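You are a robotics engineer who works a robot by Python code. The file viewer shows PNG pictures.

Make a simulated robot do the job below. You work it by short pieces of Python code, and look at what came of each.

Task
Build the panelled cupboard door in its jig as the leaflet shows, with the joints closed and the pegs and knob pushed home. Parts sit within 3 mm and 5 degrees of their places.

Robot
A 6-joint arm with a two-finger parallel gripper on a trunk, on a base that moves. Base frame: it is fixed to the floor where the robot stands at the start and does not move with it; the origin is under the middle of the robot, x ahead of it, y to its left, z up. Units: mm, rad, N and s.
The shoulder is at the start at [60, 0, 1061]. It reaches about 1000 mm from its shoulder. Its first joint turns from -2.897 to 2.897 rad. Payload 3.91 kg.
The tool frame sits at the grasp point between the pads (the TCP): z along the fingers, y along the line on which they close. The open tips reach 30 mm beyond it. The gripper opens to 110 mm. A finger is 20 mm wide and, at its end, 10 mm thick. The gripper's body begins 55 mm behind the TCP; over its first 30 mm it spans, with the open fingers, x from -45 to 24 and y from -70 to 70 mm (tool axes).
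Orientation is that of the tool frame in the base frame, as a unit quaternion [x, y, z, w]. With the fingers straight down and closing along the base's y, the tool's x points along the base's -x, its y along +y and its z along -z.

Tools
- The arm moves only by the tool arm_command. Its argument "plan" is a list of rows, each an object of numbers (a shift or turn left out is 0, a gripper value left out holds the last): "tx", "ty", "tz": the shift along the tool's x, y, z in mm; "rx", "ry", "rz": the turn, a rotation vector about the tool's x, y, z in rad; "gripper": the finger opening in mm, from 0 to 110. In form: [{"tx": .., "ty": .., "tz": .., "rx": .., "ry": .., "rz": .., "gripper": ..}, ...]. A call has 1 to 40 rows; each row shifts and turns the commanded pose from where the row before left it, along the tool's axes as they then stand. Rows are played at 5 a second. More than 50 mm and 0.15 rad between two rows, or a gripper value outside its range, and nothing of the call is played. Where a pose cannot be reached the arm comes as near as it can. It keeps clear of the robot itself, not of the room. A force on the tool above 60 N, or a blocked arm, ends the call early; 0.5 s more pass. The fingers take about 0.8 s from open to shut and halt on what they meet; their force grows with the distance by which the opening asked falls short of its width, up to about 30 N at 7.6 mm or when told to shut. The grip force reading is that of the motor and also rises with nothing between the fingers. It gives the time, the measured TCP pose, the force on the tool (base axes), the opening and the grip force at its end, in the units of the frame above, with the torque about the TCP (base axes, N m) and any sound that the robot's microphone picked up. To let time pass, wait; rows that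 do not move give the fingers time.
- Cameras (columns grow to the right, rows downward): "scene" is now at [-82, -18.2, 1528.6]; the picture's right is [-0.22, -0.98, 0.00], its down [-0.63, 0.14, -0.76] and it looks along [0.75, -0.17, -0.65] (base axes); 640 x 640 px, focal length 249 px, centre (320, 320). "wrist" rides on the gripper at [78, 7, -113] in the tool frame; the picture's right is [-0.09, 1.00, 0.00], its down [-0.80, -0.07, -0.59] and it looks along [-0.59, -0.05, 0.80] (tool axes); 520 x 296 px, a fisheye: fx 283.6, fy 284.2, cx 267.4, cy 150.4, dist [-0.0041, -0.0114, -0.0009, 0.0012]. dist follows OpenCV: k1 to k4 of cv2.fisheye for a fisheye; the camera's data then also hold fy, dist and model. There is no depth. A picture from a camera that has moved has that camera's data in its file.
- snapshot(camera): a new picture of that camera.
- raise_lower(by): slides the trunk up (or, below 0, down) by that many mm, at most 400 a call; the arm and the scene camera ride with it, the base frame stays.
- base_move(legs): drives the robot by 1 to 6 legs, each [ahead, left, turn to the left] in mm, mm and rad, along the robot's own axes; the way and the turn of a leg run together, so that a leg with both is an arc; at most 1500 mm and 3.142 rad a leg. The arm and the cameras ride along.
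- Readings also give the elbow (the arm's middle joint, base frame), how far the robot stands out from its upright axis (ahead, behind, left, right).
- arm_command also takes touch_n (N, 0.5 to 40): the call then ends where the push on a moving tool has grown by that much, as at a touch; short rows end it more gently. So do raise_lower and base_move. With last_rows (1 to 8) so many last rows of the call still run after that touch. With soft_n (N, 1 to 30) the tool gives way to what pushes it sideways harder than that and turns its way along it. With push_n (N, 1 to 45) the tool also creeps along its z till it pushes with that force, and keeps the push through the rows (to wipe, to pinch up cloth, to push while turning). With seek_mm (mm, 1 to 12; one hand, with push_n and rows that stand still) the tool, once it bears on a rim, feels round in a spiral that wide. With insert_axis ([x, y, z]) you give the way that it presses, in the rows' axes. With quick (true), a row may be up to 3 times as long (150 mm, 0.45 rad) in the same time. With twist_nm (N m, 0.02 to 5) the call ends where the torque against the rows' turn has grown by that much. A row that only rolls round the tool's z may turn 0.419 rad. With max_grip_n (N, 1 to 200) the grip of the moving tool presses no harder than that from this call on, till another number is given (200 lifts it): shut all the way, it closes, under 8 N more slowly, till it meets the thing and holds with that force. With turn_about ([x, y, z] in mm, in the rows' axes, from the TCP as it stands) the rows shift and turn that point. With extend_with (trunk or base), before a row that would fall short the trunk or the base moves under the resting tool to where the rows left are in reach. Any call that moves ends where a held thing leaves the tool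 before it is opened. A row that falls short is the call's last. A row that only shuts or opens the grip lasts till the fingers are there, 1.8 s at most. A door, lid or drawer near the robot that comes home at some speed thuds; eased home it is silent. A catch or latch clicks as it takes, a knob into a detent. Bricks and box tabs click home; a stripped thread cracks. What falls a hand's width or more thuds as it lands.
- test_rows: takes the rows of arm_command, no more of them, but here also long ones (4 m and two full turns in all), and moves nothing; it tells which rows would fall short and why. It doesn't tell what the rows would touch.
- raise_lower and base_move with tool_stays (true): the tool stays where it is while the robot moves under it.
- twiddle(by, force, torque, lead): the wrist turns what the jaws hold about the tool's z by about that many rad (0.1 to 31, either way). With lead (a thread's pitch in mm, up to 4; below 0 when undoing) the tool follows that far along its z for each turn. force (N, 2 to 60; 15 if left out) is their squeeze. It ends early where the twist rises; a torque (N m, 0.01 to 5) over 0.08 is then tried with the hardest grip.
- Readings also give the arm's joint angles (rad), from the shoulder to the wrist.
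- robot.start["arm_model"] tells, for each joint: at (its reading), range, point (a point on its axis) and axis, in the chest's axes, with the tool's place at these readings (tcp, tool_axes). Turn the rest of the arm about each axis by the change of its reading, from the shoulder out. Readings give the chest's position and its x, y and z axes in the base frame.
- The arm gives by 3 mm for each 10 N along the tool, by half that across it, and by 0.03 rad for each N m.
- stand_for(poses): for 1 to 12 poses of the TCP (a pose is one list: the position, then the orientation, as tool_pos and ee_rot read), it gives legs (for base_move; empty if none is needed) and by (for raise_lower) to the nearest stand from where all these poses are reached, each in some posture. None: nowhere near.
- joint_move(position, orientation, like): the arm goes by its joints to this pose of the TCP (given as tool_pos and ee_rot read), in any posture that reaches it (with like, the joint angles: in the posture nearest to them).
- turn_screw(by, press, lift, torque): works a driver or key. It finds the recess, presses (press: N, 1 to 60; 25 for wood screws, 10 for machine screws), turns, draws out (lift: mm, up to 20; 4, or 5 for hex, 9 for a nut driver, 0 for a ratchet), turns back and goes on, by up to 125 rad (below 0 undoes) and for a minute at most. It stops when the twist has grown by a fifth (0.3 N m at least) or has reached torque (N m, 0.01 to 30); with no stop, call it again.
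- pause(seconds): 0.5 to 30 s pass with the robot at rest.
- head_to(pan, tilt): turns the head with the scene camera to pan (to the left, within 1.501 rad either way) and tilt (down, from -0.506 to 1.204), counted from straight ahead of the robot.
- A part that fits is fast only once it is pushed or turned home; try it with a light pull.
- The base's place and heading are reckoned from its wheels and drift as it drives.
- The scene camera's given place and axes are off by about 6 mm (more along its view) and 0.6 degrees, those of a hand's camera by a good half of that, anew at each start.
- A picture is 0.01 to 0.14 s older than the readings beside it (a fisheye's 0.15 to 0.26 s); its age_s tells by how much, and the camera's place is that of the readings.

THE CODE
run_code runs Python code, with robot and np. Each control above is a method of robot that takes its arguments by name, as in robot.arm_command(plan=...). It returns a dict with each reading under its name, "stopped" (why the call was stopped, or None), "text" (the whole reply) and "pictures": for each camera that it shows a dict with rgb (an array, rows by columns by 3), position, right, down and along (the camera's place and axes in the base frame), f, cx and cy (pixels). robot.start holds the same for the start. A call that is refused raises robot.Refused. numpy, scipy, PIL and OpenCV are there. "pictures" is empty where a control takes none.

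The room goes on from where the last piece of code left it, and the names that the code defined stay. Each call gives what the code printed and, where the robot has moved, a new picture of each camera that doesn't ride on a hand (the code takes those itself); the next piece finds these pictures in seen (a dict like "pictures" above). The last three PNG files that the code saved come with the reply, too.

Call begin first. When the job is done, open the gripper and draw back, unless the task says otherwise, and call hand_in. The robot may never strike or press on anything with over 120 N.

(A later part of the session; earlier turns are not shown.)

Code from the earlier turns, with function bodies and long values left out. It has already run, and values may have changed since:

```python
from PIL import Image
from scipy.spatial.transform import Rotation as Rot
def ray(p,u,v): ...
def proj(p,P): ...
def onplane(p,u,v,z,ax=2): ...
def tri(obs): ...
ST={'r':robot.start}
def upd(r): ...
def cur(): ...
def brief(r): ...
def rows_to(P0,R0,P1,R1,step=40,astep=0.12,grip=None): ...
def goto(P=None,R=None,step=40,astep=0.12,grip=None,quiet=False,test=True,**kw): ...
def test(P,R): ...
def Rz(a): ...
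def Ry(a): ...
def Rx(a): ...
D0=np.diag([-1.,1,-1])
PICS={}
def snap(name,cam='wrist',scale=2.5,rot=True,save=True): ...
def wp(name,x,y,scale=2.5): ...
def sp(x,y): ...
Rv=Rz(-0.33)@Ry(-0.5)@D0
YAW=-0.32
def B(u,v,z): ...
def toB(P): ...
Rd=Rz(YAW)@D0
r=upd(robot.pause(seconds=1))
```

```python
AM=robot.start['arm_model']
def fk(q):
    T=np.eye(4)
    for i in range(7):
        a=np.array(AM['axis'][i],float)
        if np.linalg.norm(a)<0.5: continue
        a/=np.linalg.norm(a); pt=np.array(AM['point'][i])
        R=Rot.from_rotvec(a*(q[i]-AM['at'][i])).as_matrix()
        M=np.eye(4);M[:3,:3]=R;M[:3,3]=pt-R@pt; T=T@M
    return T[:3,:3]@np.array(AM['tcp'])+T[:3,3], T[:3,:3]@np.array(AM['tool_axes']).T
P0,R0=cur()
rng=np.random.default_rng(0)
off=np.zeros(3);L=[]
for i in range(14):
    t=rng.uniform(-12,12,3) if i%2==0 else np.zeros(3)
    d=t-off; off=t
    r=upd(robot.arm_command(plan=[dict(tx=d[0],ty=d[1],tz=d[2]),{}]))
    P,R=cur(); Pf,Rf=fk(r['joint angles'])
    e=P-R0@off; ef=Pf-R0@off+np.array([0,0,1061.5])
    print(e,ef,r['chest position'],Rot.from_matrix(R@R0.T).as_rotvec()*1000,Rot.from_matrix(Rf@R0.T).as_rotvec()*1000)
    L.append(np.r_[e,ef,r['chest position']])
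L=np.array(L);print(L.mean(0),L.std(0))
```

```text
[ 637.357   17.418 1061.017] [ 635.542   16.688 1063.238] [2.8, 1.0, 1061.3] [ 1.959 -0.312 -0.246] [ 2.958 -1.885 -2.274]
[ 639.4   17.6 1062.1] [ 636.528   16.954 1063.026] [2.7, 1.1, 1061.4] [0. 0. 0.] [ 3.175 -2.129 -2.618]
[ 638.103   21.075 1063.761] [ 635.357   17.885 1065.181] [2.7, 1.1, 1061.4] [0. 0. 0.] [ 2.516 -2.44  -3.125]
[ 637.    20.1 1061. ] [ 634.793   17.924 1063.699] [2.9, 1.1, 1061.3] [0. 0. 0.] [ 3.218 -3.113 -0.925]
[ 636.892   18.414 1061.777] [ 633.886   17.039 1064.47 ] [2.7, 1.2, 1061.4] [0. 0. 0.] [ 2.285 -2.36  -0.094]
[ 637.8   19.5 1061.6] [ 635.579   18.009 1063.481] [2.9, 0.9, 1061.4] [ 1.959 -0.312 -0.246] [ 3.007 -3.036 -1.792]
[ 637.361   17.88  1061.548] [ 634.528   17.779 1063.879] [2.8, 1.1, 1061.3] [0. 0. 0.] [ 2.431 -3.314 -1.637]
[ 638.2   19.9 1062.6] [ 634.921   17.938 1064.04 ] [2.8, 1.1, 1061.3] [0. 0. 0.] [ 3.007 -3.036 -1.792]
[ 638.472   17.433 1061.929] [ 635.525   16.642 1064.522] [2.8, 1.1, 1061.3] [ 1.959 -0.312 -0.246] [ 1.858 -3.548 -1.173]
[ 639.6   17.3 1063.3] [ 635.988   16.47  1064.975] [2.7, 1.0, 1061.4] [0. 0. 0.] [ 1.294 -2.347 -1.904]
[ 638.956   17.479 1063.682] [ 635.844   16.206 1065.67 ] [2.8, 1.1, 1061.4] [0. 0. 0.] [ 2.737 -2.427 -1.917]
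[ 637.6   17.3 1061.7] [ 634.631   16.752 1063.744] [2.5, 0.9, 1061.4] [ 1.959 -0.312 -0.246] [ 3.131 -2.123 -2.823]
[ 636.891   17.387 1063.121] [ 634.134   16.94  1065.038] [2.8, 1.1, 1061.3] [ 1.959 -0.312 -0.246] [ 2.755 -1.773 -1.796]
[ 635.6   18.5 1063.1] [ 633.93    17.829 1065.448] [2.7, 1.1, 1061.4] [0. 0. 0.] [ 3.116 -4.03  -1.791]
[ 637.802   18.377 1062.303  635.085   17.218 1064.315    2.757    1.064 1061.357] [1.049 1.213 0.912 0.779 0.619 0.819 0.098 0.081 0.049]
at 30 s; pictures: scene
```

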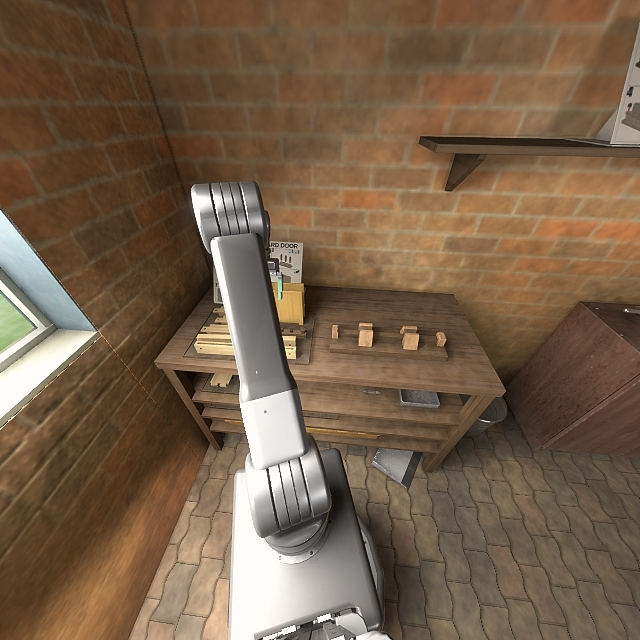

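```python
CMD={'P':L.mean(0)[:3].copy(),'R':R0.copy()}
def meas():
    r=ST['r']; P,R=cur(); Pf,Rf=fk(r['joint angles'])
    C=np.array(r['chest axes']).T
    return P,R,np.array(r['chest position'])+C@Pf, C@Rf
def play(rows,gain=0.3,**kw):
    P,R=CMD['P'].copy(),CMD['R'].copy()
    for w in rows:
        P=P+R@np.array([w.get('tx',0),w.get('ty',0),w.get('tz',0)]); R=R@Rot.from_rotvec([w.get('rx',0),w.get('ry',0),w.get('rz',0)]).as_matrix()
    r=upd(robot.arm_command(plan=rows,**kw))
    Pm,Rm=cur()
    odd=r['stopped'] or 'out of reach' in r['text'] or any(k in kw for k in('soft_n','push_n','seek_mm','turn_about'))
    if odd: CMD['P'],CMD['R']=Pm,Rm
    else:
        if np.linalg.norm(r['ft_force'])>3: gain=0
        CMD['P']=P+gain*(Pm-P); CMD['R']=Rot.from_rotvec(gain*Rot.from_matrix(Rm@R.T).as_rotvec()).as_matrix()@R
    return r
def sync():
    CMD['P'],CMD['R']=cur()
def brief(r):
    P=toB(r['tool_pos'])
    print('t',r.get('time_s'),'B',P.round(1),'cmd',toB(CMD['P']).round(1),'F_B',toB(r['ft_force']).round(1),'T',toB(r['wrist_torque']).round(2),'w',r['width'],'gf',r['finger_force'],'stop',r['stopped'])
    extra=[l for l in r['text'].split('\n') if not any(l.startswith(k) for k in ['time_s','tool_pos','ee_rot','ft_force','wrist_torque','width','finger_force','joint angles','elbow','trunk travel','robot x','stands out','chest','head pan','joints allow','mean force'])]
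    if 'mean force' in r: extra.append('meanF_B %s'%toB(r['mean force']).round(2))
    if extra: print('   ',extra)
def goto(P=None,R=None,step=40,astep=0.12,grip=None,quiet=False,settle=1,gain=0.3,**kw):
    P0,R0=CMD['P'],CMD['R']
    P=P0 if P is None else np.array(P,float); R=R0 if R is None else R
    rows=rows_to(P0,R0,P,R,step,astep,grip)+[{} for _ in range(settle)]
    for i in range(0,len(rows),40):
        r=play(rows[i:i+40],gain=gain,**kw)
        if r['stopped'] or 'out of reach' in r['text']: break
    if not quiet or r['stopped'] or 'out of reach' in r['text']: brief(r)
    return r
def test(P,R):
    rows=rows_to(CMD['P'],CMD['R'],np.array(P,float),R,200,0.6)
    t=robot.test_rows(plan=rows); print(t['text']); return t
def snap(name,cam='wrist',scale=2.5,rot=True,save=True):
    if cam=='wrist': upd(robot.pause(seconds=0.5))
    r=robot.snapshot(camera=cam); p=r['pictures'][cam]; PICS[name]=p
    p['tcp']=cur(); p['meas']=meas(); p['cmd']=(CMD['P'].copy(),CMD['R'].copy()); p['q']=ST['r']['joint angles']
    if save:
        im=Image.fromarray(p['rgb']); im=im.resize((int(im.width*scale),int(im.height*scale)),Image.LANCZOS)
        if rot and cam=='wrist': im=im.rotate(180)
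        im.save(name+'.png')
    return p
def RB(yaw=0,pitch=0,roll=0):
    # tool down, turned by yaw about vertical (bench frame); pitch>0 leans the fingers toward the camera's side
    return Rz(YAW+yaw)@Ry(pitch)@Rx(roll)@D0
for nm,obs in [('hole far R',[wp('a1',712,537)]),('hole mid R',[wp('a1',801,642),wp('a2',783,299),wp('a3',494,369)]),('hole mid L',[wp('a1',410,679),wp('a2',388,338),wp('a3',200,398)]),('hole near R',[wp('a2',736,422),wp('a3',439,475)]),
   ('stile1 TL',[wp('a2',344,681),wp('a3',144,654)]),('stile1 TR',[wp('a2',1165,535),wp('a3',854,606)]),('stile2 TL',[wp('a2',318,590),wp('a3',132,587)]),('stile2 TR',[wp('a2',1130,434),wp('a3',817,504)])]:
    if len(obs)>1: X,e=tri(obs); print(nm,toB(X),e)
test(B(690,420,960),RB(-np.pi/2,0.1))
goto(B(640,400,1040),RB(-0.6,0.2))
goto(B(690,420,980),RB(-np.pi/2,0.1))
snap('b1')
```

```text
hole mid R [699.31  283.028 821.42 ] [1.9, 1.2, 1.0]
hole mid L [694.17  476.925 821.743] [2.0, 1.8, 0.7]
hole near R [639.655 314.576 821.697] [0.4, 0.4]
stile1 TL [535.222 482.648 857.754] [0.7, 0.7]
stile1 TR [548.86  106.402 849.18 ] [0.1, 0.1]
stile2 TL [571.684 492.508 857.333] [0.2, 0.2]
stile2 TR [602.314 119.659 852.923] [0.2, 0.2]
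every row is in reach
t 31.8 B [ 637.9  402.2 1042.3] cmd [ 639.4  400.7 1040.7] F_B [-0.5 -0.1  0. ] T [-0.01 -0.04  0.01] w 110.0 gf 0.1 stop None
t 34.0 B [691.6 419.1 979.9] cmd [690.5 419.7 980. ] F_B [ 0.4 -1.1 -0.9] T [-0.02  0.02 -0.01] w 110.0 gf 0.0 stop None
at 35 s; pictures: scene, b1.png
```

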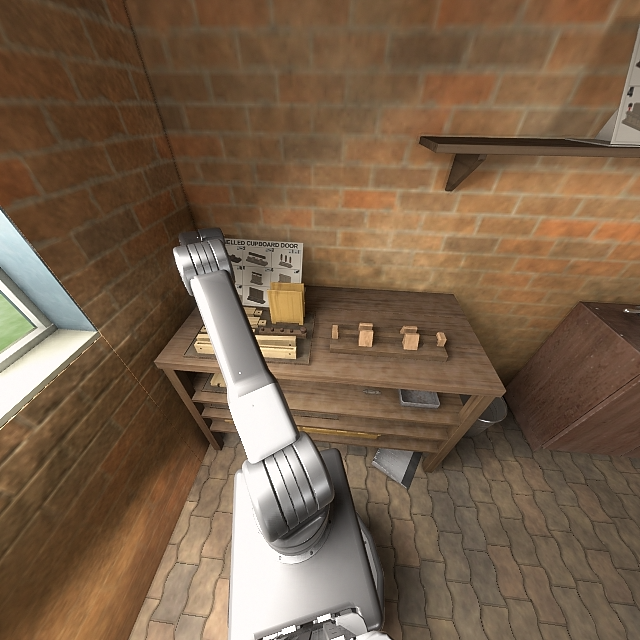

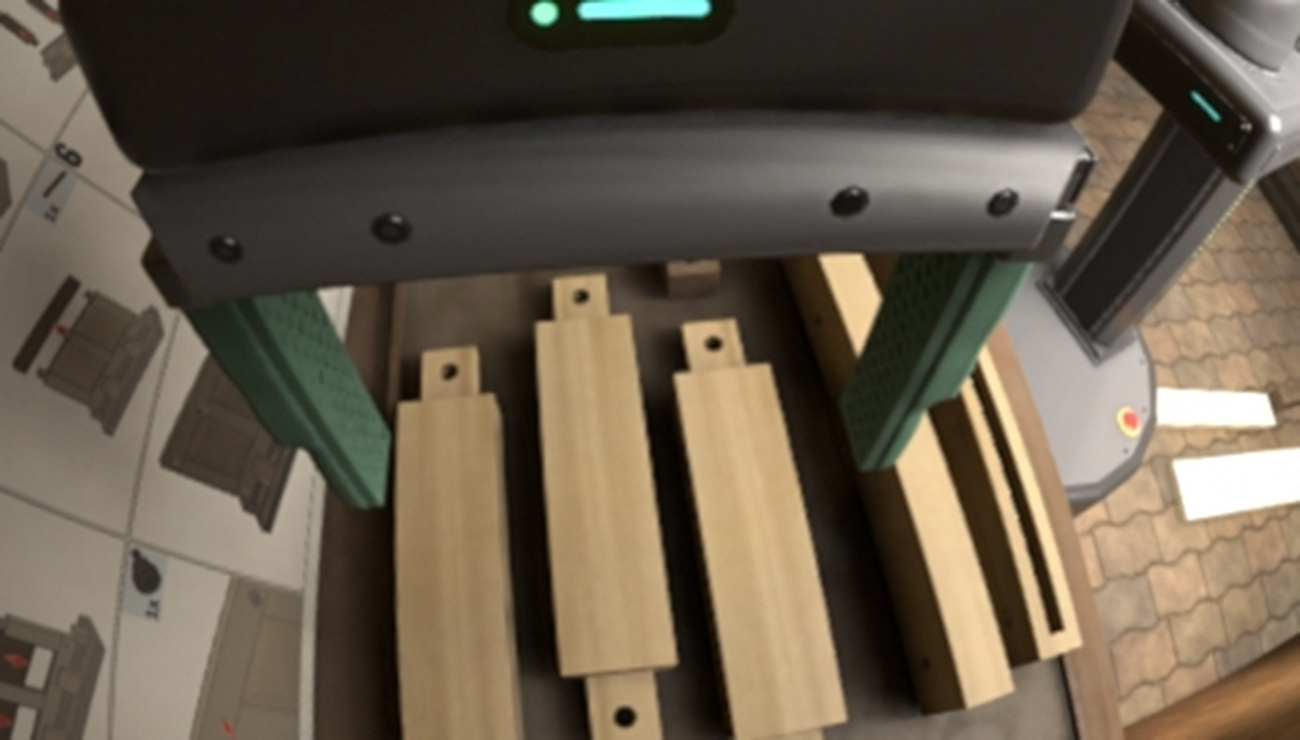

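```python
goto(B(690,450,1000),RB(-np.pi/2,0.25),quiet=True); snap('b2',save=False)
goto(B(650,420,1000),RB(-0.8,0.0),quiet=True); snap('b3',save=False)
goto(B(640,400,930),RB(0,0.0),quiet=True); snap('b4')
goto(B(660,400,1000),RB(0.8,0.1),quiet=True); snap('b5',save=False)
goto(B(690,400,1000),RB(np.pi/2,0.1),quiet=True); snap('b6')
test(B(720,400,1000),RB(2.7,0.1))
goto(B(720,400,1000),RB(2.7,0.1)); snap('b7')
```

```text
every row is in reach
t 48.2 B [ 722.   400.7 1001.1] cmd [ 720.6  400.2 1000.3] F_B [-0.2 -0.4  0.4] T [-0.01 -0.    0.03] w 110.0 gf 0.0 stop None
at 49 s; pictures: scene, b4.png, b6.png, b7.png
```

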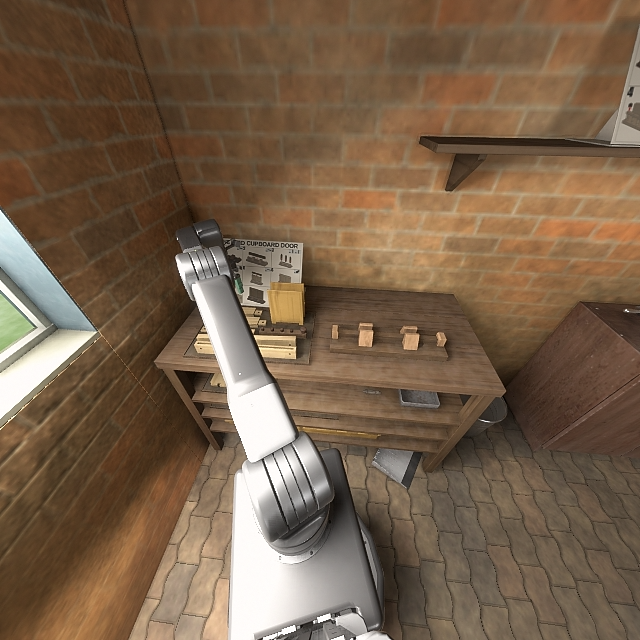

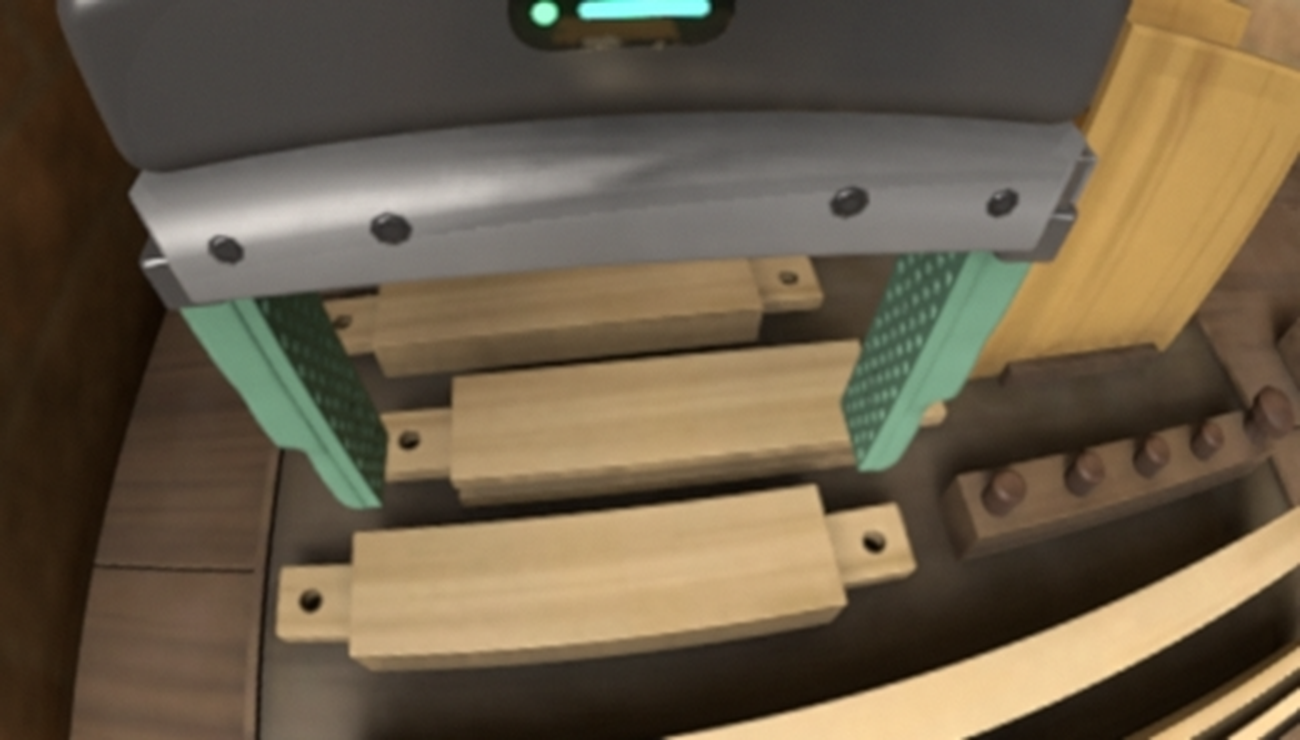

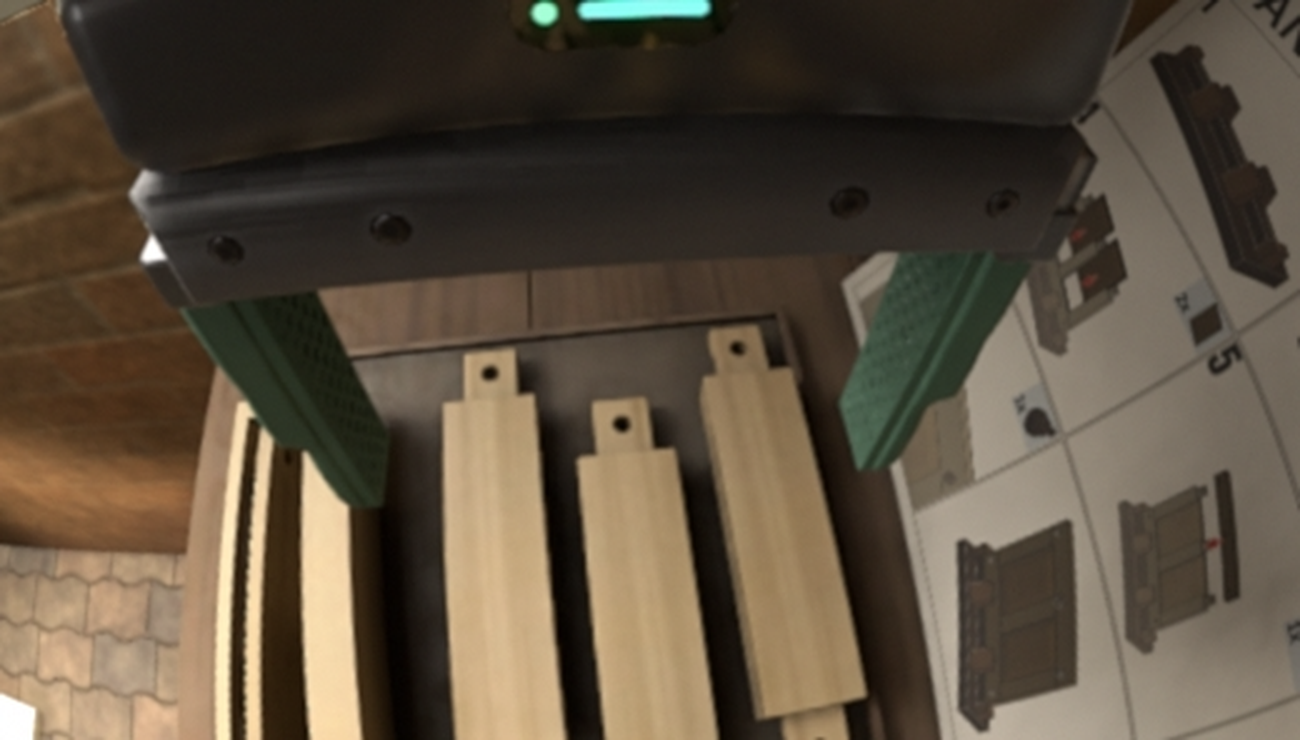

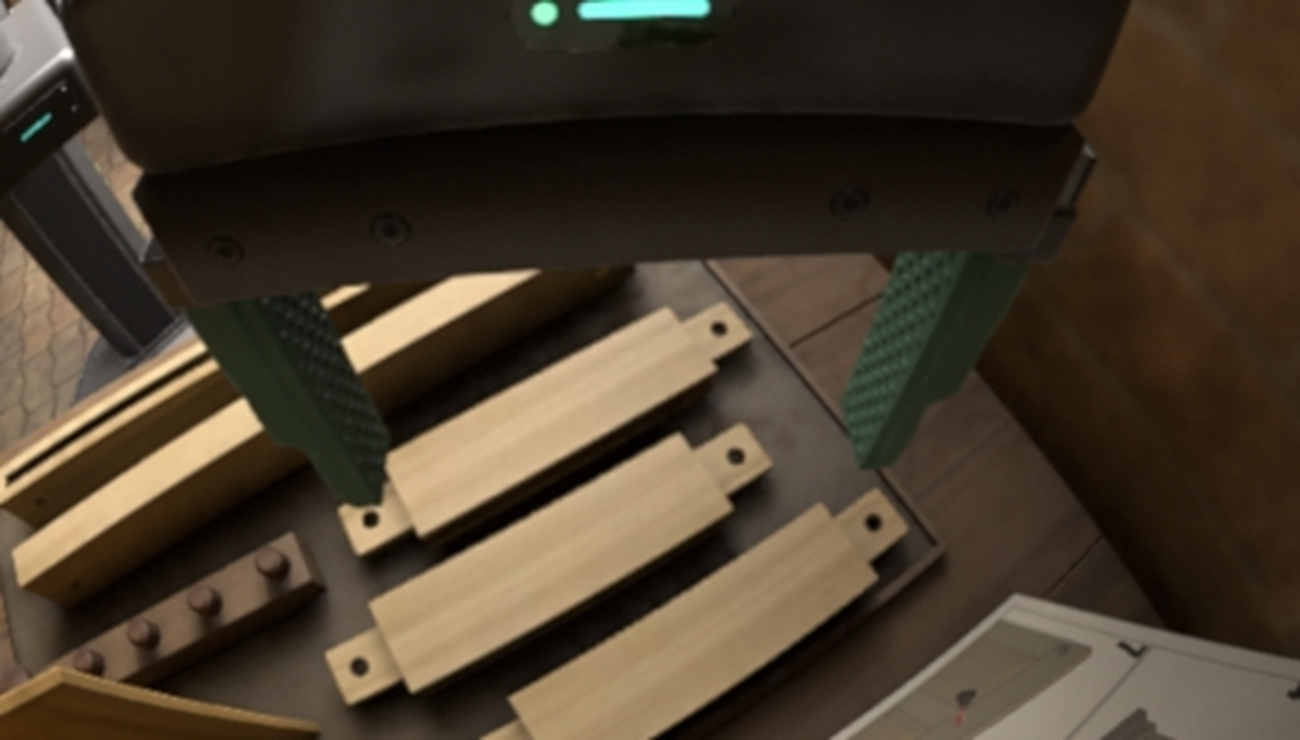

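```python
from scipy.optimize import least_squares
from scipy import ndimage as ndi
from PIL import ImageDraw
# gripper mask (open fingers), in rotated 2.5x coords
def mkmask(polys):
    m=Image.new('L',(1300,740),0); d=ImageDraw.Draw(m)
    for pl in polys: d.polygon(pl,fill=255)
    return ndi.binary_dilation(np.array(m.rotate(180).resize((520,296)))>20,iterations=2)
BODY=[(55,0),(1135,0),(1085,120),(1100,160),(1060,262),(900,256),(600,268),(320,292),(180,310),(140,265),(130,185),(140,165)]
MASK_OPEN=mkmask([BODY,[(180,300),(320,288),(390,435),(385,508),(345,508),(270,445)],[(898,252),(1032,260),(962,398),(890,470),(858,470),(840,405)]])
MASK_BODY=mkmask([BODY])
def gray(p):
    if 'g' not in p: p['g']=p['rgb'].astype(float).mean(2)
    return p['g']
# nominal cam in tool
def camtool(p):
    P,R=p['tcp']; C=np.array([p['right'],p['down'],p['along']]).T
    return R.T@(p['position']-P), R.T@C
ct=[camtool(PICS[n]) for n in PICS]
print(np.array([c[0] for c in ct]))
CT0=np.mean([c[0] for c in ct],0); CR0=Rot.from_matrix([c[1] for c in ct]).mean().as_matrix()
print(CT0,CR0)
def tcp_of(p):
    # best tool pose: orientation from the camera axes (4 digits), position averaged
    C=np.array([p['right'],p['down'],p['along']]).T
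    R=Rot.from_matrix(C@CR0.T).as_matrix()
    return p['position']-R@CT0, R
def darkspot(p,uv,rad=6):
    g=gray(p); u,v=uv
    for it in range(3):
        u0,v0=int(round(u)),int(round(v))
        if not(rad<=u0<520-rad and rad<=v0<296-rad): return None
        if MASK_OPEN[v0-4:v0+5,u0-4:u0+5].any(): return None
        w=g[v0-rad:v0+rad+1,u0-rad:u0+rad+1]; yy,xx=np.mgrid[-rad:rad+1,-rad:rad+1]
        bg=np.percentile(w,70); lo=w.min()
        k=np.clip((bg-w)/(bg-lo+1e-6)-0.2,0,0.3)*(np.hypot(xx,yy)<=rad)
        u=u0+(k*xx).sum()/k.sum(); v=v0+(k*yy).sum()/k.sum()
    return np.array([u,v])
H0={'nR':tri([wp('b4',874,541),wp('b1',713,343),wp('b7',370,519)])[0],'nL':tri([wp('b4',310,600),wp('b6',490,372),wp('b7',718,328)])[0],
'mR':tri([wp('a1',801,642),wp('b1',581,296),wp('b7',359,666)])[0],'mL':tri([wp('b4',409,439),wp('b6',621,423),wp('b7',736,456)])[0],
'fR':tri([wp('a1',712,537),wp('b1',450,371)])[0],'fL':tri([wp('a1',350,566),wp('b6',737,347),wp('b7',873,522)])[0]}
for k in H0: print(k,toB(H0[k]))
names=['a1','a2','a3','b1','b2','b3','b4','b5','b6','b7']
OBS=[]
for n in names:
    for k in H0:
        uv=proj(PICS[n],H0[k]); s=darkspot(PICS[n],uv,7)
        if s is not None: s=darkspot(PICS[n],s,6)
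        if s is not None and np.linalg.norm(s-uv)<7: OBS.append((n,k,s)); print(n,k,(s-uv).round(1),end=' | ')
    print()
```

```text
[[  78.825    5.784 -114.108]
 [  78.798    8.608 -111.925]
 [  78.519    8.487 -113.644]
 [  78.211    9.731 -112.979]
 [  80.258    7.384 -111.927]
 [  76.973    5.374 -113.439]
 [  79.543    8.179 -114.283]
 [  79.857    7.788 -112.678]
 [  78.597    5.863 -112.231]
 [  80.224    7.305 -112.903]
 [  78.754    7.724 -113.166]
 [  79.672    6.632 -111.652]
 [  79.004    6.907 -115.118]
 [  77.96     6.361 -111.842]]
[  78.943    7.295 -112.993] [[-0.088 -0.801 -0.593]
 [ 0.996 -0.071 -0.053]
 [ 0.    -0.595  0.804]]
nR [641.351 314.949 820.53 ]
nL [633.333 508.369 823.46 ]
mR [700.46  282.643 819.901]
mL [695.367 476.426 822.618]
fR [764.2   320.298 819.291]
fL [756.763 515.523 817.756]
a1 mR [ 0.9 -1.9] | a1 mL [ 1.4 -1.6] | a1 fR [ 0.1 -1.9] | a1 fL [ 0.8 -0.4] | 
a2 nR [-0.8 -1.9] | a2 mR [-0.9 -0.6] | a2 mL [-1.1 -1.4] | 
a3 nR [-0.3 -1.2] | a3 mR [-0.3  0.1] | 
b1 nR [ 0.9 -0.9] | b1 mR [ 1.9 -0.5] | b1 mL [ 3.7 -1.5] | b1 fR [1.9 0.5] | 
b2 nL [ 2.6 -0.8] | b2 mL [ 2.2 -0.5] | b2 fL [2.8 1.8] | 
b3 nR [ 1. -1.] | b3 mR [1.6 0. ] | b3 mL [ 2.7 -0.1] | b3 fR [1.  0.9] | b3 fL [2.4 2.7] | 
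b4 nR [ 1.2 -1.6] | b4 nL [ 1.4 -0.1] | b4 mL [ 1.4 -0.1] | b4 fR [-0.2  0.7] | 
b5 nL [ 0.6 -0.5] | b5 mR [ 0.9 -0.9] | b5 mL [ 0.7 -0.6] | b5 fR [-0.  -1.2] | b5 fL [-0.6  0.4] | 
b6 nL [ 0.5 -0.4] | b6 mL [ 0.5 -0.6] | b6 fL [-0.5 -0.1] | 
b7 nL [ 0.4 -1.5] | b7 mR [ 1.6 -0.1] | b7 mL [ 0.6 -1.3] | b7 fL [ 1.1 -1.2] |
at 49 s; pictures: none, as the robot has not moved
```

```python
def mkcam(p,P,R,ct,cr):
    C=R@cr
    q=dict(p); q['position']=P+R@ct; q['right'],q['down'],q['along']=C[:,0],C[:,1],C[:,2]; return q
def pose_src(p,src):
    Pc,Rc=tcp_of(p)
    if src=='cam': return Pc,Rc
    if src=='tcp': return p['tcp'][0],Rc
    if src=='fk': return p['meas'][2],Rc
    if src=='fkR': return p['meas'][2],p['meas'][3]
    if src=='cmd': return p['cmd'][0],Rc
    if src=='avg': return (p['tcp'][0]+Pc+p['meas'][2]+p['cmd'][0])/4,Rc
    if src=='avg2': return (p['tcp'][0]+Pc)/2,Rc
keys=list(H0)
ob=[o for o in OBS if o[0][0]=='b' and not(o[0]=='b4' and o[1]=='fR')]
for src in ['cam','tcp','fk','fkR','cmd','avg','avg2']:
    def res(x):
        ct=CT0+x[:3]; cr=Rot.from_rotvec(x[3:6]/300).as_matrix()@CR0; X=x[6:].reshape(-1,3)
        cams={n:mkcam(PICS[n],*pose_src(PICS[n],src),ct,cr) for n in set(o[0] for o in ob)}
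        return np.concatenate([proj(cams[n],X[keys.index(k)])-s for n,k,s in ob]+[x[:3]/6,x[3:6]/3])
    s=least_squares(res,np.r_[np.zeros(6),np.concatenate([H0[k] for k in keys])])
    print(src,s.x[:6],np.sqrt(np.mean(s.fun[:-6]**2)),s.x[8::3])
for n in names[3:]:
    p=PICS[n]; Pc,Rc=tcp_of(p); print(n,p['tcp'][0]-p['cmd'][0],Pc-p['cmd'][0],p['meas'][2]-p['cmd'][0],Rot.from_matrix(Rc@p['cmd'][1].T).as_rotvec()*1000,Rot.from_matrix(p['meas'][3]@p['cmd'][1].T).as_rotvec()*1000)
```

```text
cam [-1.021 -2.052  1.609  0.44   0.048 -1.881] 0.2268647960674973 [819.025 821.009 819.817 820.564 818.82  821.163]
tcp [ 0.525 -0.151 -2.557  1.659 -0.128  0.602] 0.2891797076057484 [822.648 822.516 822.355 822.766 823.822 822.86 ]
fk [-0.727 -1.849  1.445  0.311 -0.196  0.55 ] 0.18261697643973734 [821.737 822.225 821.511 822.018 822.382 821.964]
fkR [-0.956 -1.629  1.708  0.538  0.07   0.186] 0.2196331074954002 [821.024 822.182 821.326 821.907 821.776 822.116]
cmd [-0.742 -0.094 -2.438  0.705  0.016  2.672] 0.35431188085061466 [825.565 825.617 825.15  825.8   825.321 826.418]
avg [-0.555 -1.041 -0.462  0.772 -0.041  0.498] 0.15371793748121718 [822.306 822.915 822.288 822.863 822.672 823.187]
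avg2 [-0.288 -1.104 -0.461  1.045 -0.028 -0.618] 0.15677311230627541 [820.887 821.824 821.153 821.727 821.39  822.085]
b1 [ 0.847 -0.93  -0.17 ] [ 1.767 -0.106 -0.467] [ 1.851 -1.771  2.091] [ 1.713 -4.891 -1.723] [ 2.664 -6.341 -1.43 ]
b2 [ 0.161  0.206 -0.35 ] [-1.091  0.088 -1.055] [ 0.034 -1.38   1.617] [-0.396 -2.136  1.778] [ 0.319 -0.316 -0.66 ]
b3 [ 1.075  0.023 -0.42 ] [ 0.761  0.97  -0.312] [ 0.574 -0.143  1.846] [ 0.734 -2.828 -1.042] [ 0.624 -3.628  0.177]
b4 [ 0.454 -0.11  -0.72 ] [ 0.418  0.415 -0.82 ] [ 0.346 -0.152  1.32 ] [ 1.007 -0.027 -1.703] [ 0.083 -1.298 -1.647]
b5 [ 1.035  0.784 -0.84 ] [ 0.728 -0.297 -2.035] [ 0.882 -0.828  0.651] [-2.624  2.477  0.507] [-2.172  0.054 -0.21 ]
b6 [-0.729 -0.    -0.56 ] [-0.307 -0.162  1.468] [-0.741 -1.525  1.65 ] [-4.132 -1.461 -3.094] [-2.745 -2.418 -4.114]
b7 [ 1.487 -0.104  0.77 ] [ 1.425  1.055 -0.489] [ 1.328 -2.063  1.888] [-2.394 -2.923 -2.845] [-0.611 -2.824 -2.758]
at 49 s; pictures: none, as the robot has not moved
```

```python
FKB=np.array([0.0,-1.1,1.9])
def best_pose(p):
    Pc,Rc=tcp_of(p)
    P=(p['tcp'][0]+Pc+1.0*(p['meas'][2]-FKB))/3
    if np.linalg.norm(p['cmd'][0]-P)<2.5 and not p.get('contact'): P=0.8*P+0.2*p['cmd'][0]
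    return P,Rc
def res(x):
    ct=CT0+x[:3]; cr=Rot.from_rotvec(x[3:6]/300).as_matrix()@CR0; X=x[6:].reshape(-1,3)
    cams={n:mkcam(PICS[n],*best_pose(PICS[n]),ct,cr) for n in set(o[0] for o in ob)}
    return np.concatenate([proj(cams[n],X[keys.index(k)])-s for n,k,s in ob]+[x[:3]/10,x[3:6]/5])
s=least_squares(res,np.r_[np.zeros(6),np.concatenate([H0[k] for k in keys])])
print(s.x[:6],np.sqrt(np.mean(s.fun[:-6]**2)))
CAL={'ct':CT0+s.x[:3],'cr':Rot.from_rotvec(s.x[3:6]/300).as_matrix()@CR0}
HOLES={k:toB(s.x[6:].reshape(-1,3)[i]) for i,k in enumerate(keys)}; print(HOLES)
def cam(n):
    p=PICS[n]; return mkcam(p,*best_pose(p),CAL['ct'],CAL['cr'])
def wp(name,x,y,scale=2.5):
    return (cam(name),520-x/scale-0.5,296-y/scale-0.5)
goto(B(620,400,1080),RB(1.2,0.0),quiet=True)
goto(B(560,300,1080),RB(0,0.0),quiet=True)
goto(B(570,190,940),RB(0,0.0),quiet=True); snap('c1')
goto(B(570,190,1050),RB(0,0.0),quiet=True)
goto(B(580,-140,1000),RB(0,0.1),quiet=True); snap('j1')
goto(B(640,-140,1000),RB(0,0.35),quiet=True); snap('j2')
```

```text
[-0.624 -0.887 -0.42   0.92   0.018  0.539] 0.1437779292855404
{'nR': array([640.314, 314.905, 821.724]), 'nL': array([634.514, 508.678, 822.373]), 'mR': array([700.374, 282.46 , 821.712]), 'mL': array([696.596, 476.279, 822.29 ]), 'fR': array([763.727, 319.193, 822.079]), 'fL': array([757.866, 512.656, 822.612])}
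at 63 s; pictures: scene, c1.png, j1.png, j2.png
```

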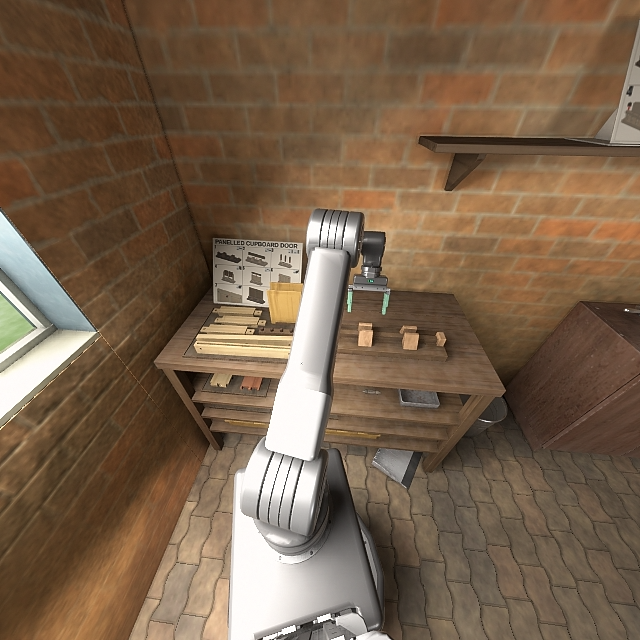

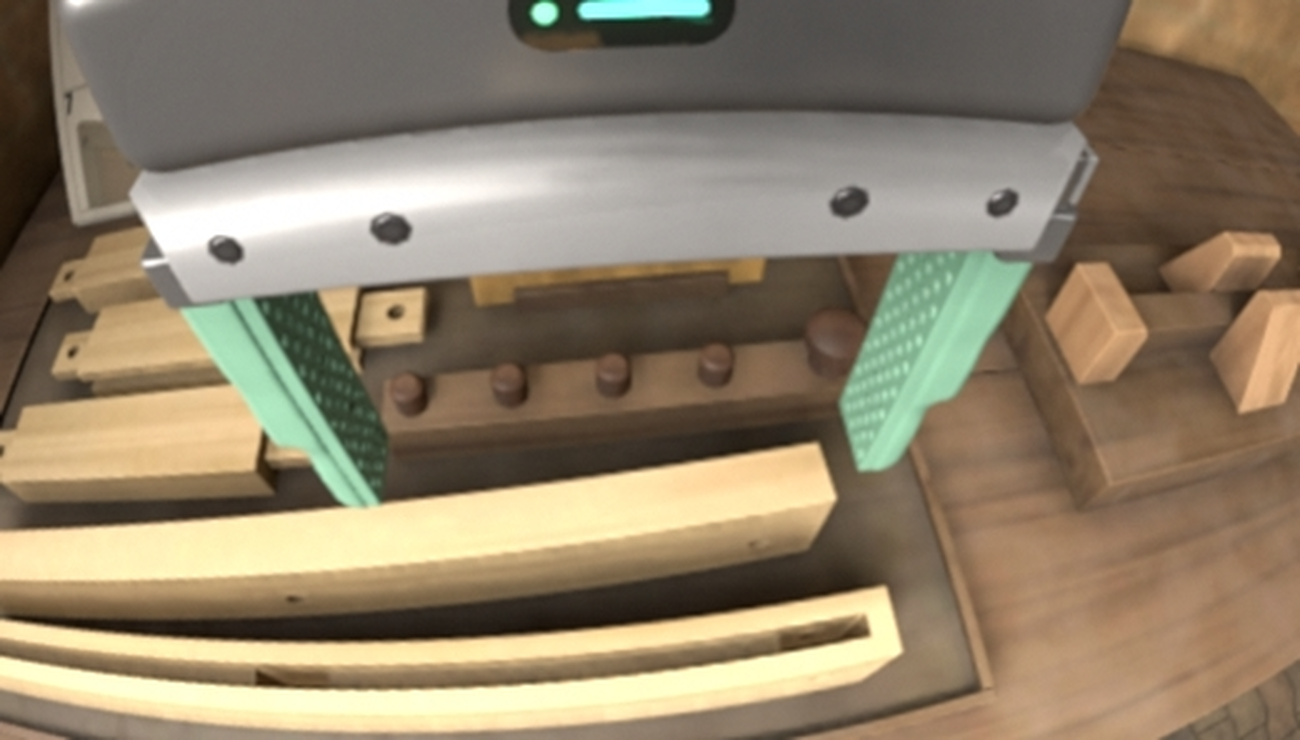

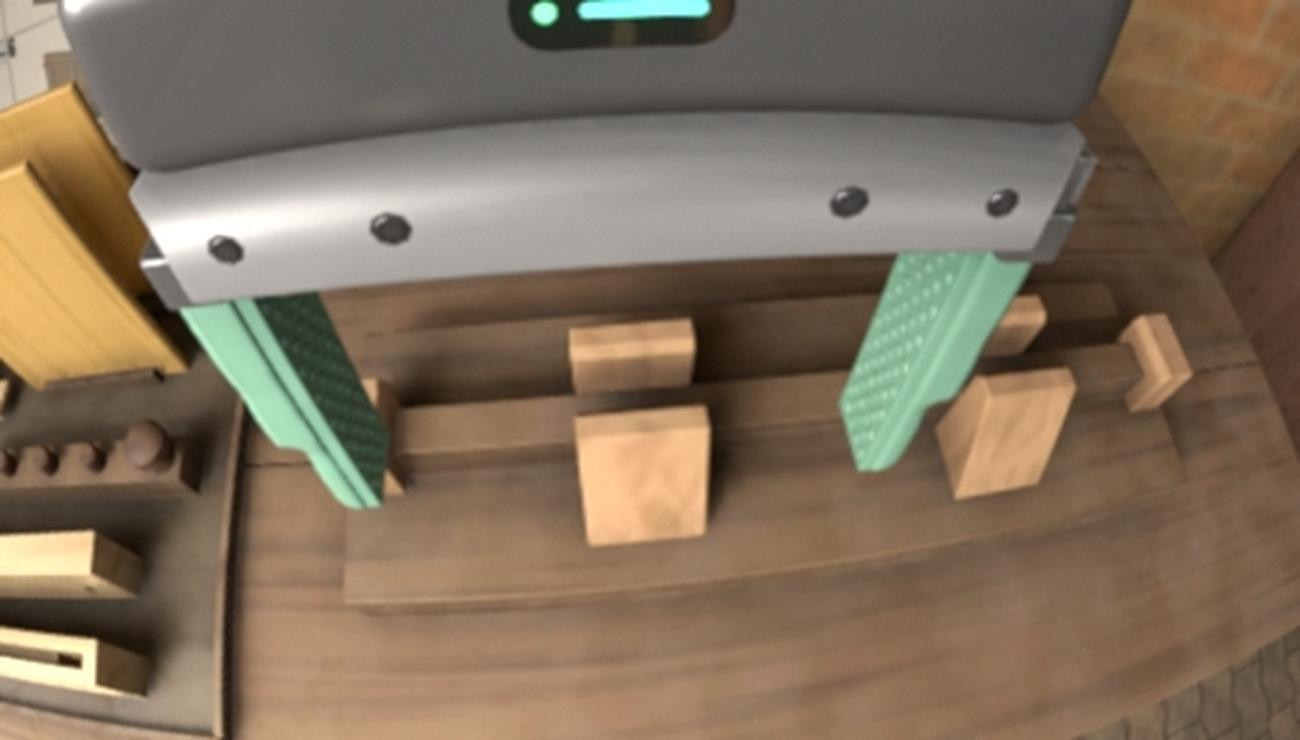

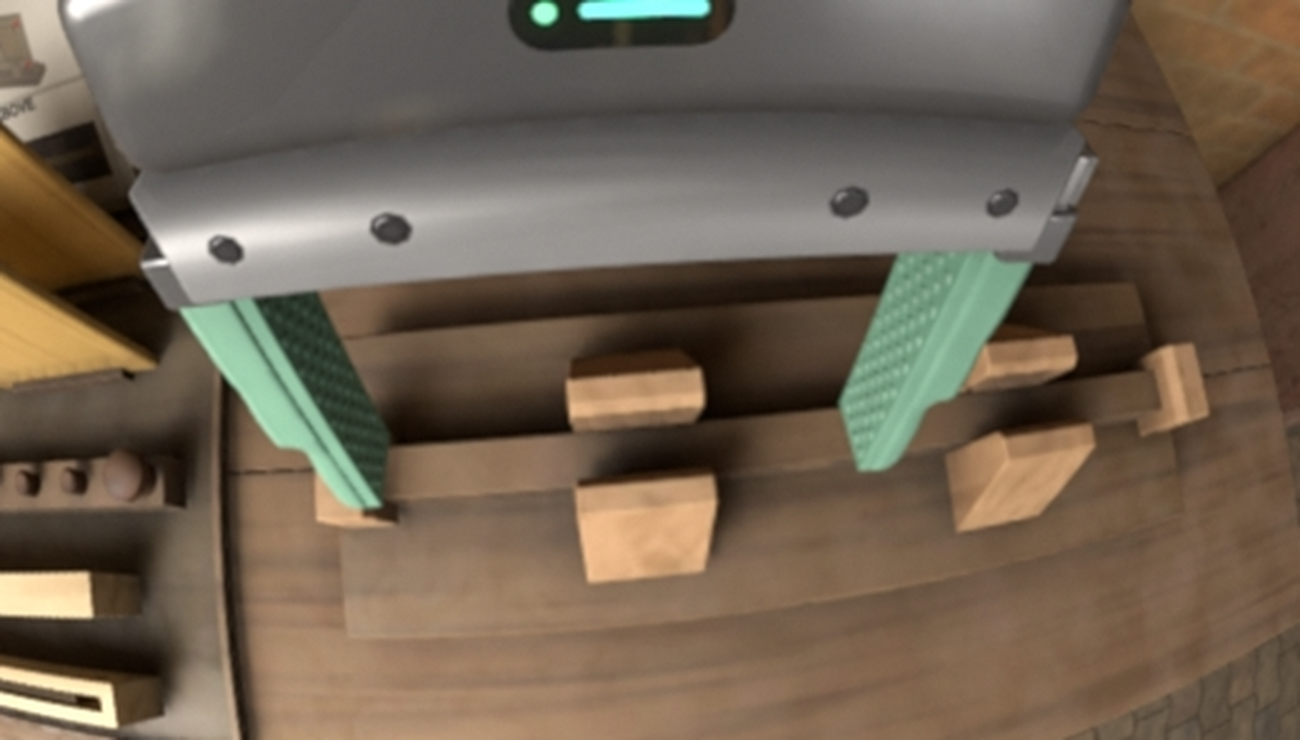

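```python
goto(B(640,-260,1000),RB(0,0.35),quiet=True); snap('j3',save=False)
goto(B(630,-215,1080),RB(0,0.35),quiet=True); snap('j4')
goto(B(645,-120,990),RB(-np.pi/2,0.15),quiet=True); snap('j5')
goto(B(645,-290,990),RB(-np.pi/2,0.15),quiet=True); snap('j6')
```

```text
at 72 s; pictures: scene, j4.png, j5.png, j6.png
```

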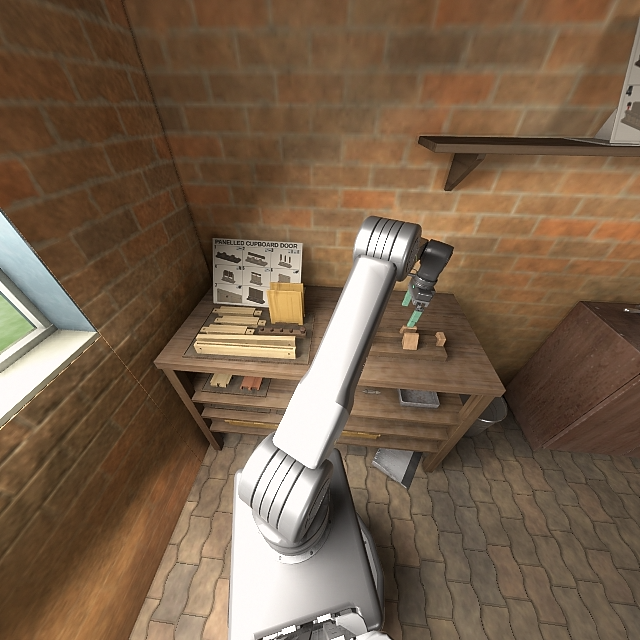

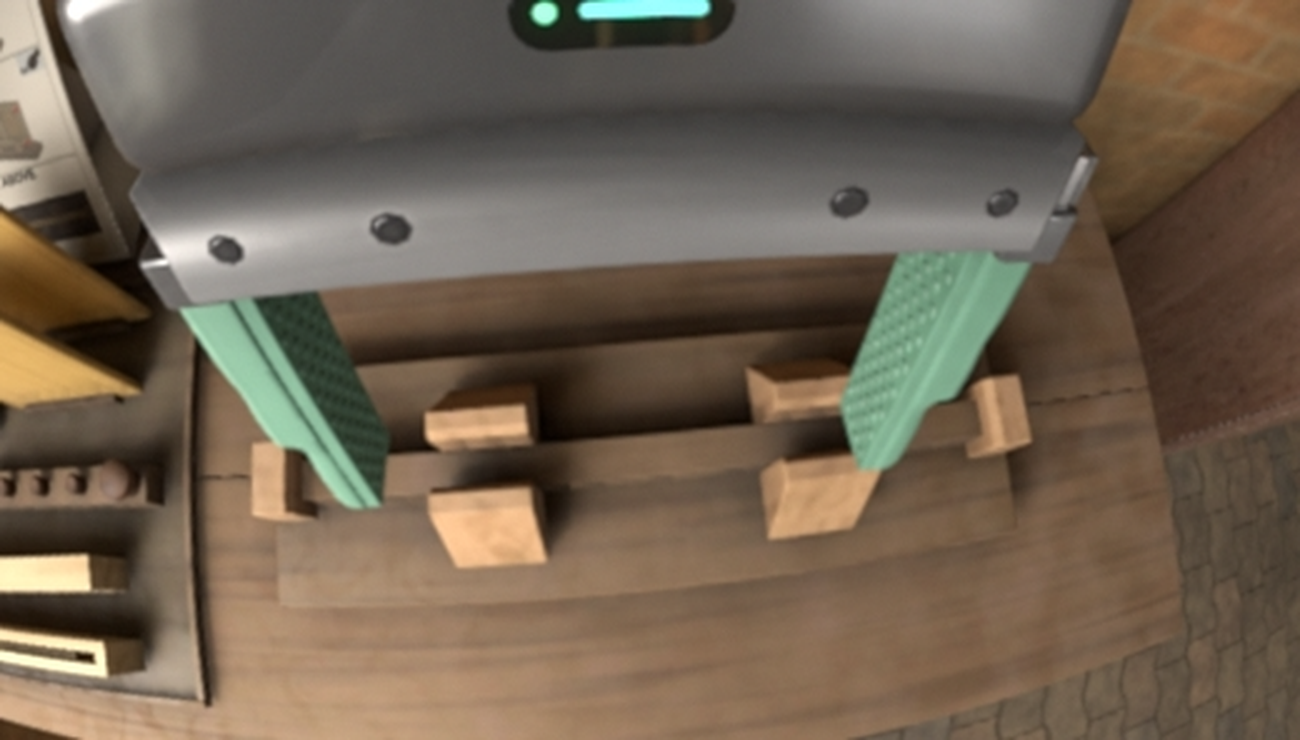

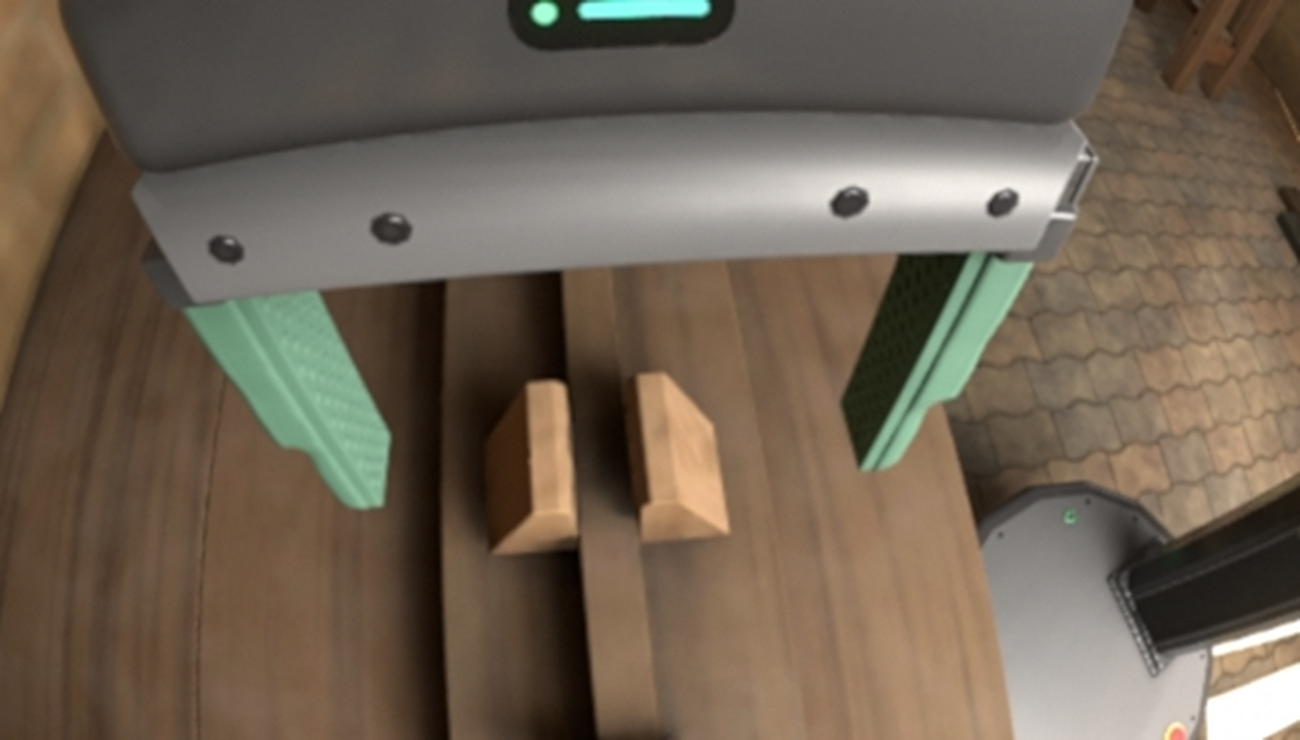

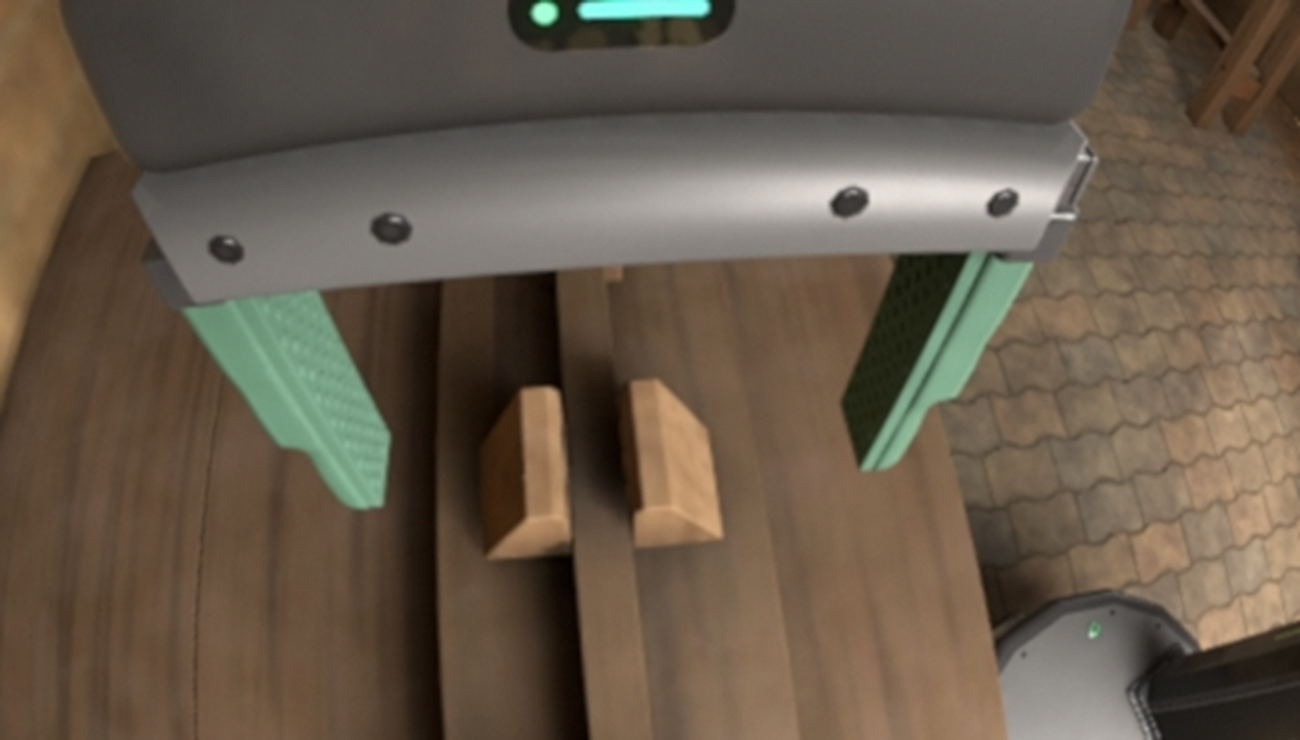

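```python
def T(nm,*obs):
    X,e=tri([wp(*o) for o in obs]); print(nm,toB(X).round(1),e); return toB(X)
T('frontL cheek bottom-left',('j1',589,545),('j2',587,583),('j4',457,567),('j5',729,533))
T('frontL cheek bottom-right',('j1',706,535),('j2',706,572),('j4',548,562),('j5',714,424))
T('frontR cheek bottom-left',('j1',956,498),('j2',958,531),('j4',770,540),('j6',722,538))
T('frontR cheek bottom-right',('j1',1038,485),('j2',1042,517),('j4',853,528),('j6',708,430))
T('backL cheek top-left',('j1',569,329),('j2',567,380),('j4',425,412),('j5',531,513))
T('backL cheek top-right',('j1',691,319),('j2',702,366),('j4',527,402),('j5',526,381))
T('frontL top outer left',('j1',578,436),('j2',577,509),('j4',432,513),('j5',676,501))
T('base front left',('j1',345,602),('j2',347,637),('j4',279,606))
T('right stop top outer back',('j1',1164,314),('j2',1191,343),('j4',1018,375))
T('right stop top outer front',('j1',1192,370),('j2',1209,415),('j4',1031,443))
T('right stop bottom inner front',('j1',1129,409),('j2',1141,435),('j4',969,457))
T('left stop bottom inner front',('j1',404,493),('j2',397,522),('j4',316,518),('c1',1116,378))
T('s1 TR far',('a2',1165,535),('a3',854,606),('c1',886,586),('j1',97,641),('j2',112,675))
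T('s1 TR near',('a2',1174,577),('a3',859,649),('c1',902,650),('j1',97,686),('j2',117,727))
T('s1 TL far',('a2',344,681),('a3',144,654),('b1',1036,659))
T('s1 TL near',('a2',348,733),('a3',149,691),('b1',1081,645))
T('s2 TR far',('a2',1130,434),('a3',817,504),('c1',819,443),('j1',95,531),('j2',91,571))
T('s2 TR near',('a2',1141,476),('a3',826,548),('c1',836,496),('j1',90,566),('j2',93,617))
T('s2 TL far',('a2',318,590),('b1',966,708))
T('s2 TL near',('a2',324,644),('b1',1013,690))
T('s2 BR near',('c1',808,549),('j1',139,595),('j2',141,612))
for i,(a,b,c) in enumerate([((407,386),(1005,484),(273,560)),((509,377),(1088,464),(204,599)),((613,366),(1155,448),(142,631)),((716,356),(1212,433),(87,661))]):
    T('peg%d top'%i,('c1',*a),('b4',*b),('b7',*c))
T('knob',('c1',838,338),('b4',1274,408),('j1',147,444),('j2',126,476))
```

```text
frontL cheek bottom-left [ 600.2 -126.   830.6] [0.8, 0.8, 1.0, 0.5]
frontL cheek bottom-right [ 600.2 -175.9  829.7] [0.7, 0.2, 0.7, 0.4]
frontR cheek bottom-left [ 602.2 -297.   828.6] [0.8, 0.4, 1.0, 0.5]
frontR cheek bottom-right [ 601.7 -345.7  829.5] [0.8, 1.4, 0.3, 0.8]
backL cheek top-left [ 674.4 -125.3  884.2] [0.8, 0.6, 0.5, 1.2]
backL cheek top-right [ 675.6 -175.1  883.4] [1.0, 0.3, 0.7, 0.7]
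frontL top outer left [ 626.5 -126.2  883.8] [0.8, 1.2, 1.8, 0.4]
base front left [579.4 -17.5 829.4] [0.6, 0.3, 0.8]
right stop top outer back [ 672.7 -450.   865.4] [0.6, 0.3, 0.6]
right stop top outer front [ 632.5 -445.   871.5] [1.4, 0.8, 1.4]
right stop bottom inner front [ 633.1 -425.3  831.6] [1.4, 0.9, 0.9]
left stop bottom inner front [629.4 -44.5 830.7] [0.9, 0.9, 0.5, 0.9]
Traceback (most recent call last):
  File "code17", line 3, in T
    X,e=tri([wp(*o) for o in obs]); print(nm,toB(X).round(1),e); return toB(X)
             ~~^^^^
  File "code15", line 19, in wp
    return (cam(name),520-x/scale-0.5,296-y/scale-0.5)
            ~~~^^^^^^
  File "code15", line 17, in cam
    p=PICS[n]; return mkcam(p,*best_pose(p),CAL['ct'],CAL['cr'])
                               ~~~~~~~~~^^^
  File "code15", line 5, in best_pose
    P=(p['tcp'][0]+Pc+1.0*(p['meas'][2]-FKB))/3
                           ~^^^^^^^^
KeyError: 'meas'
at 72 s; pictures: none, as the robot has not moved
```

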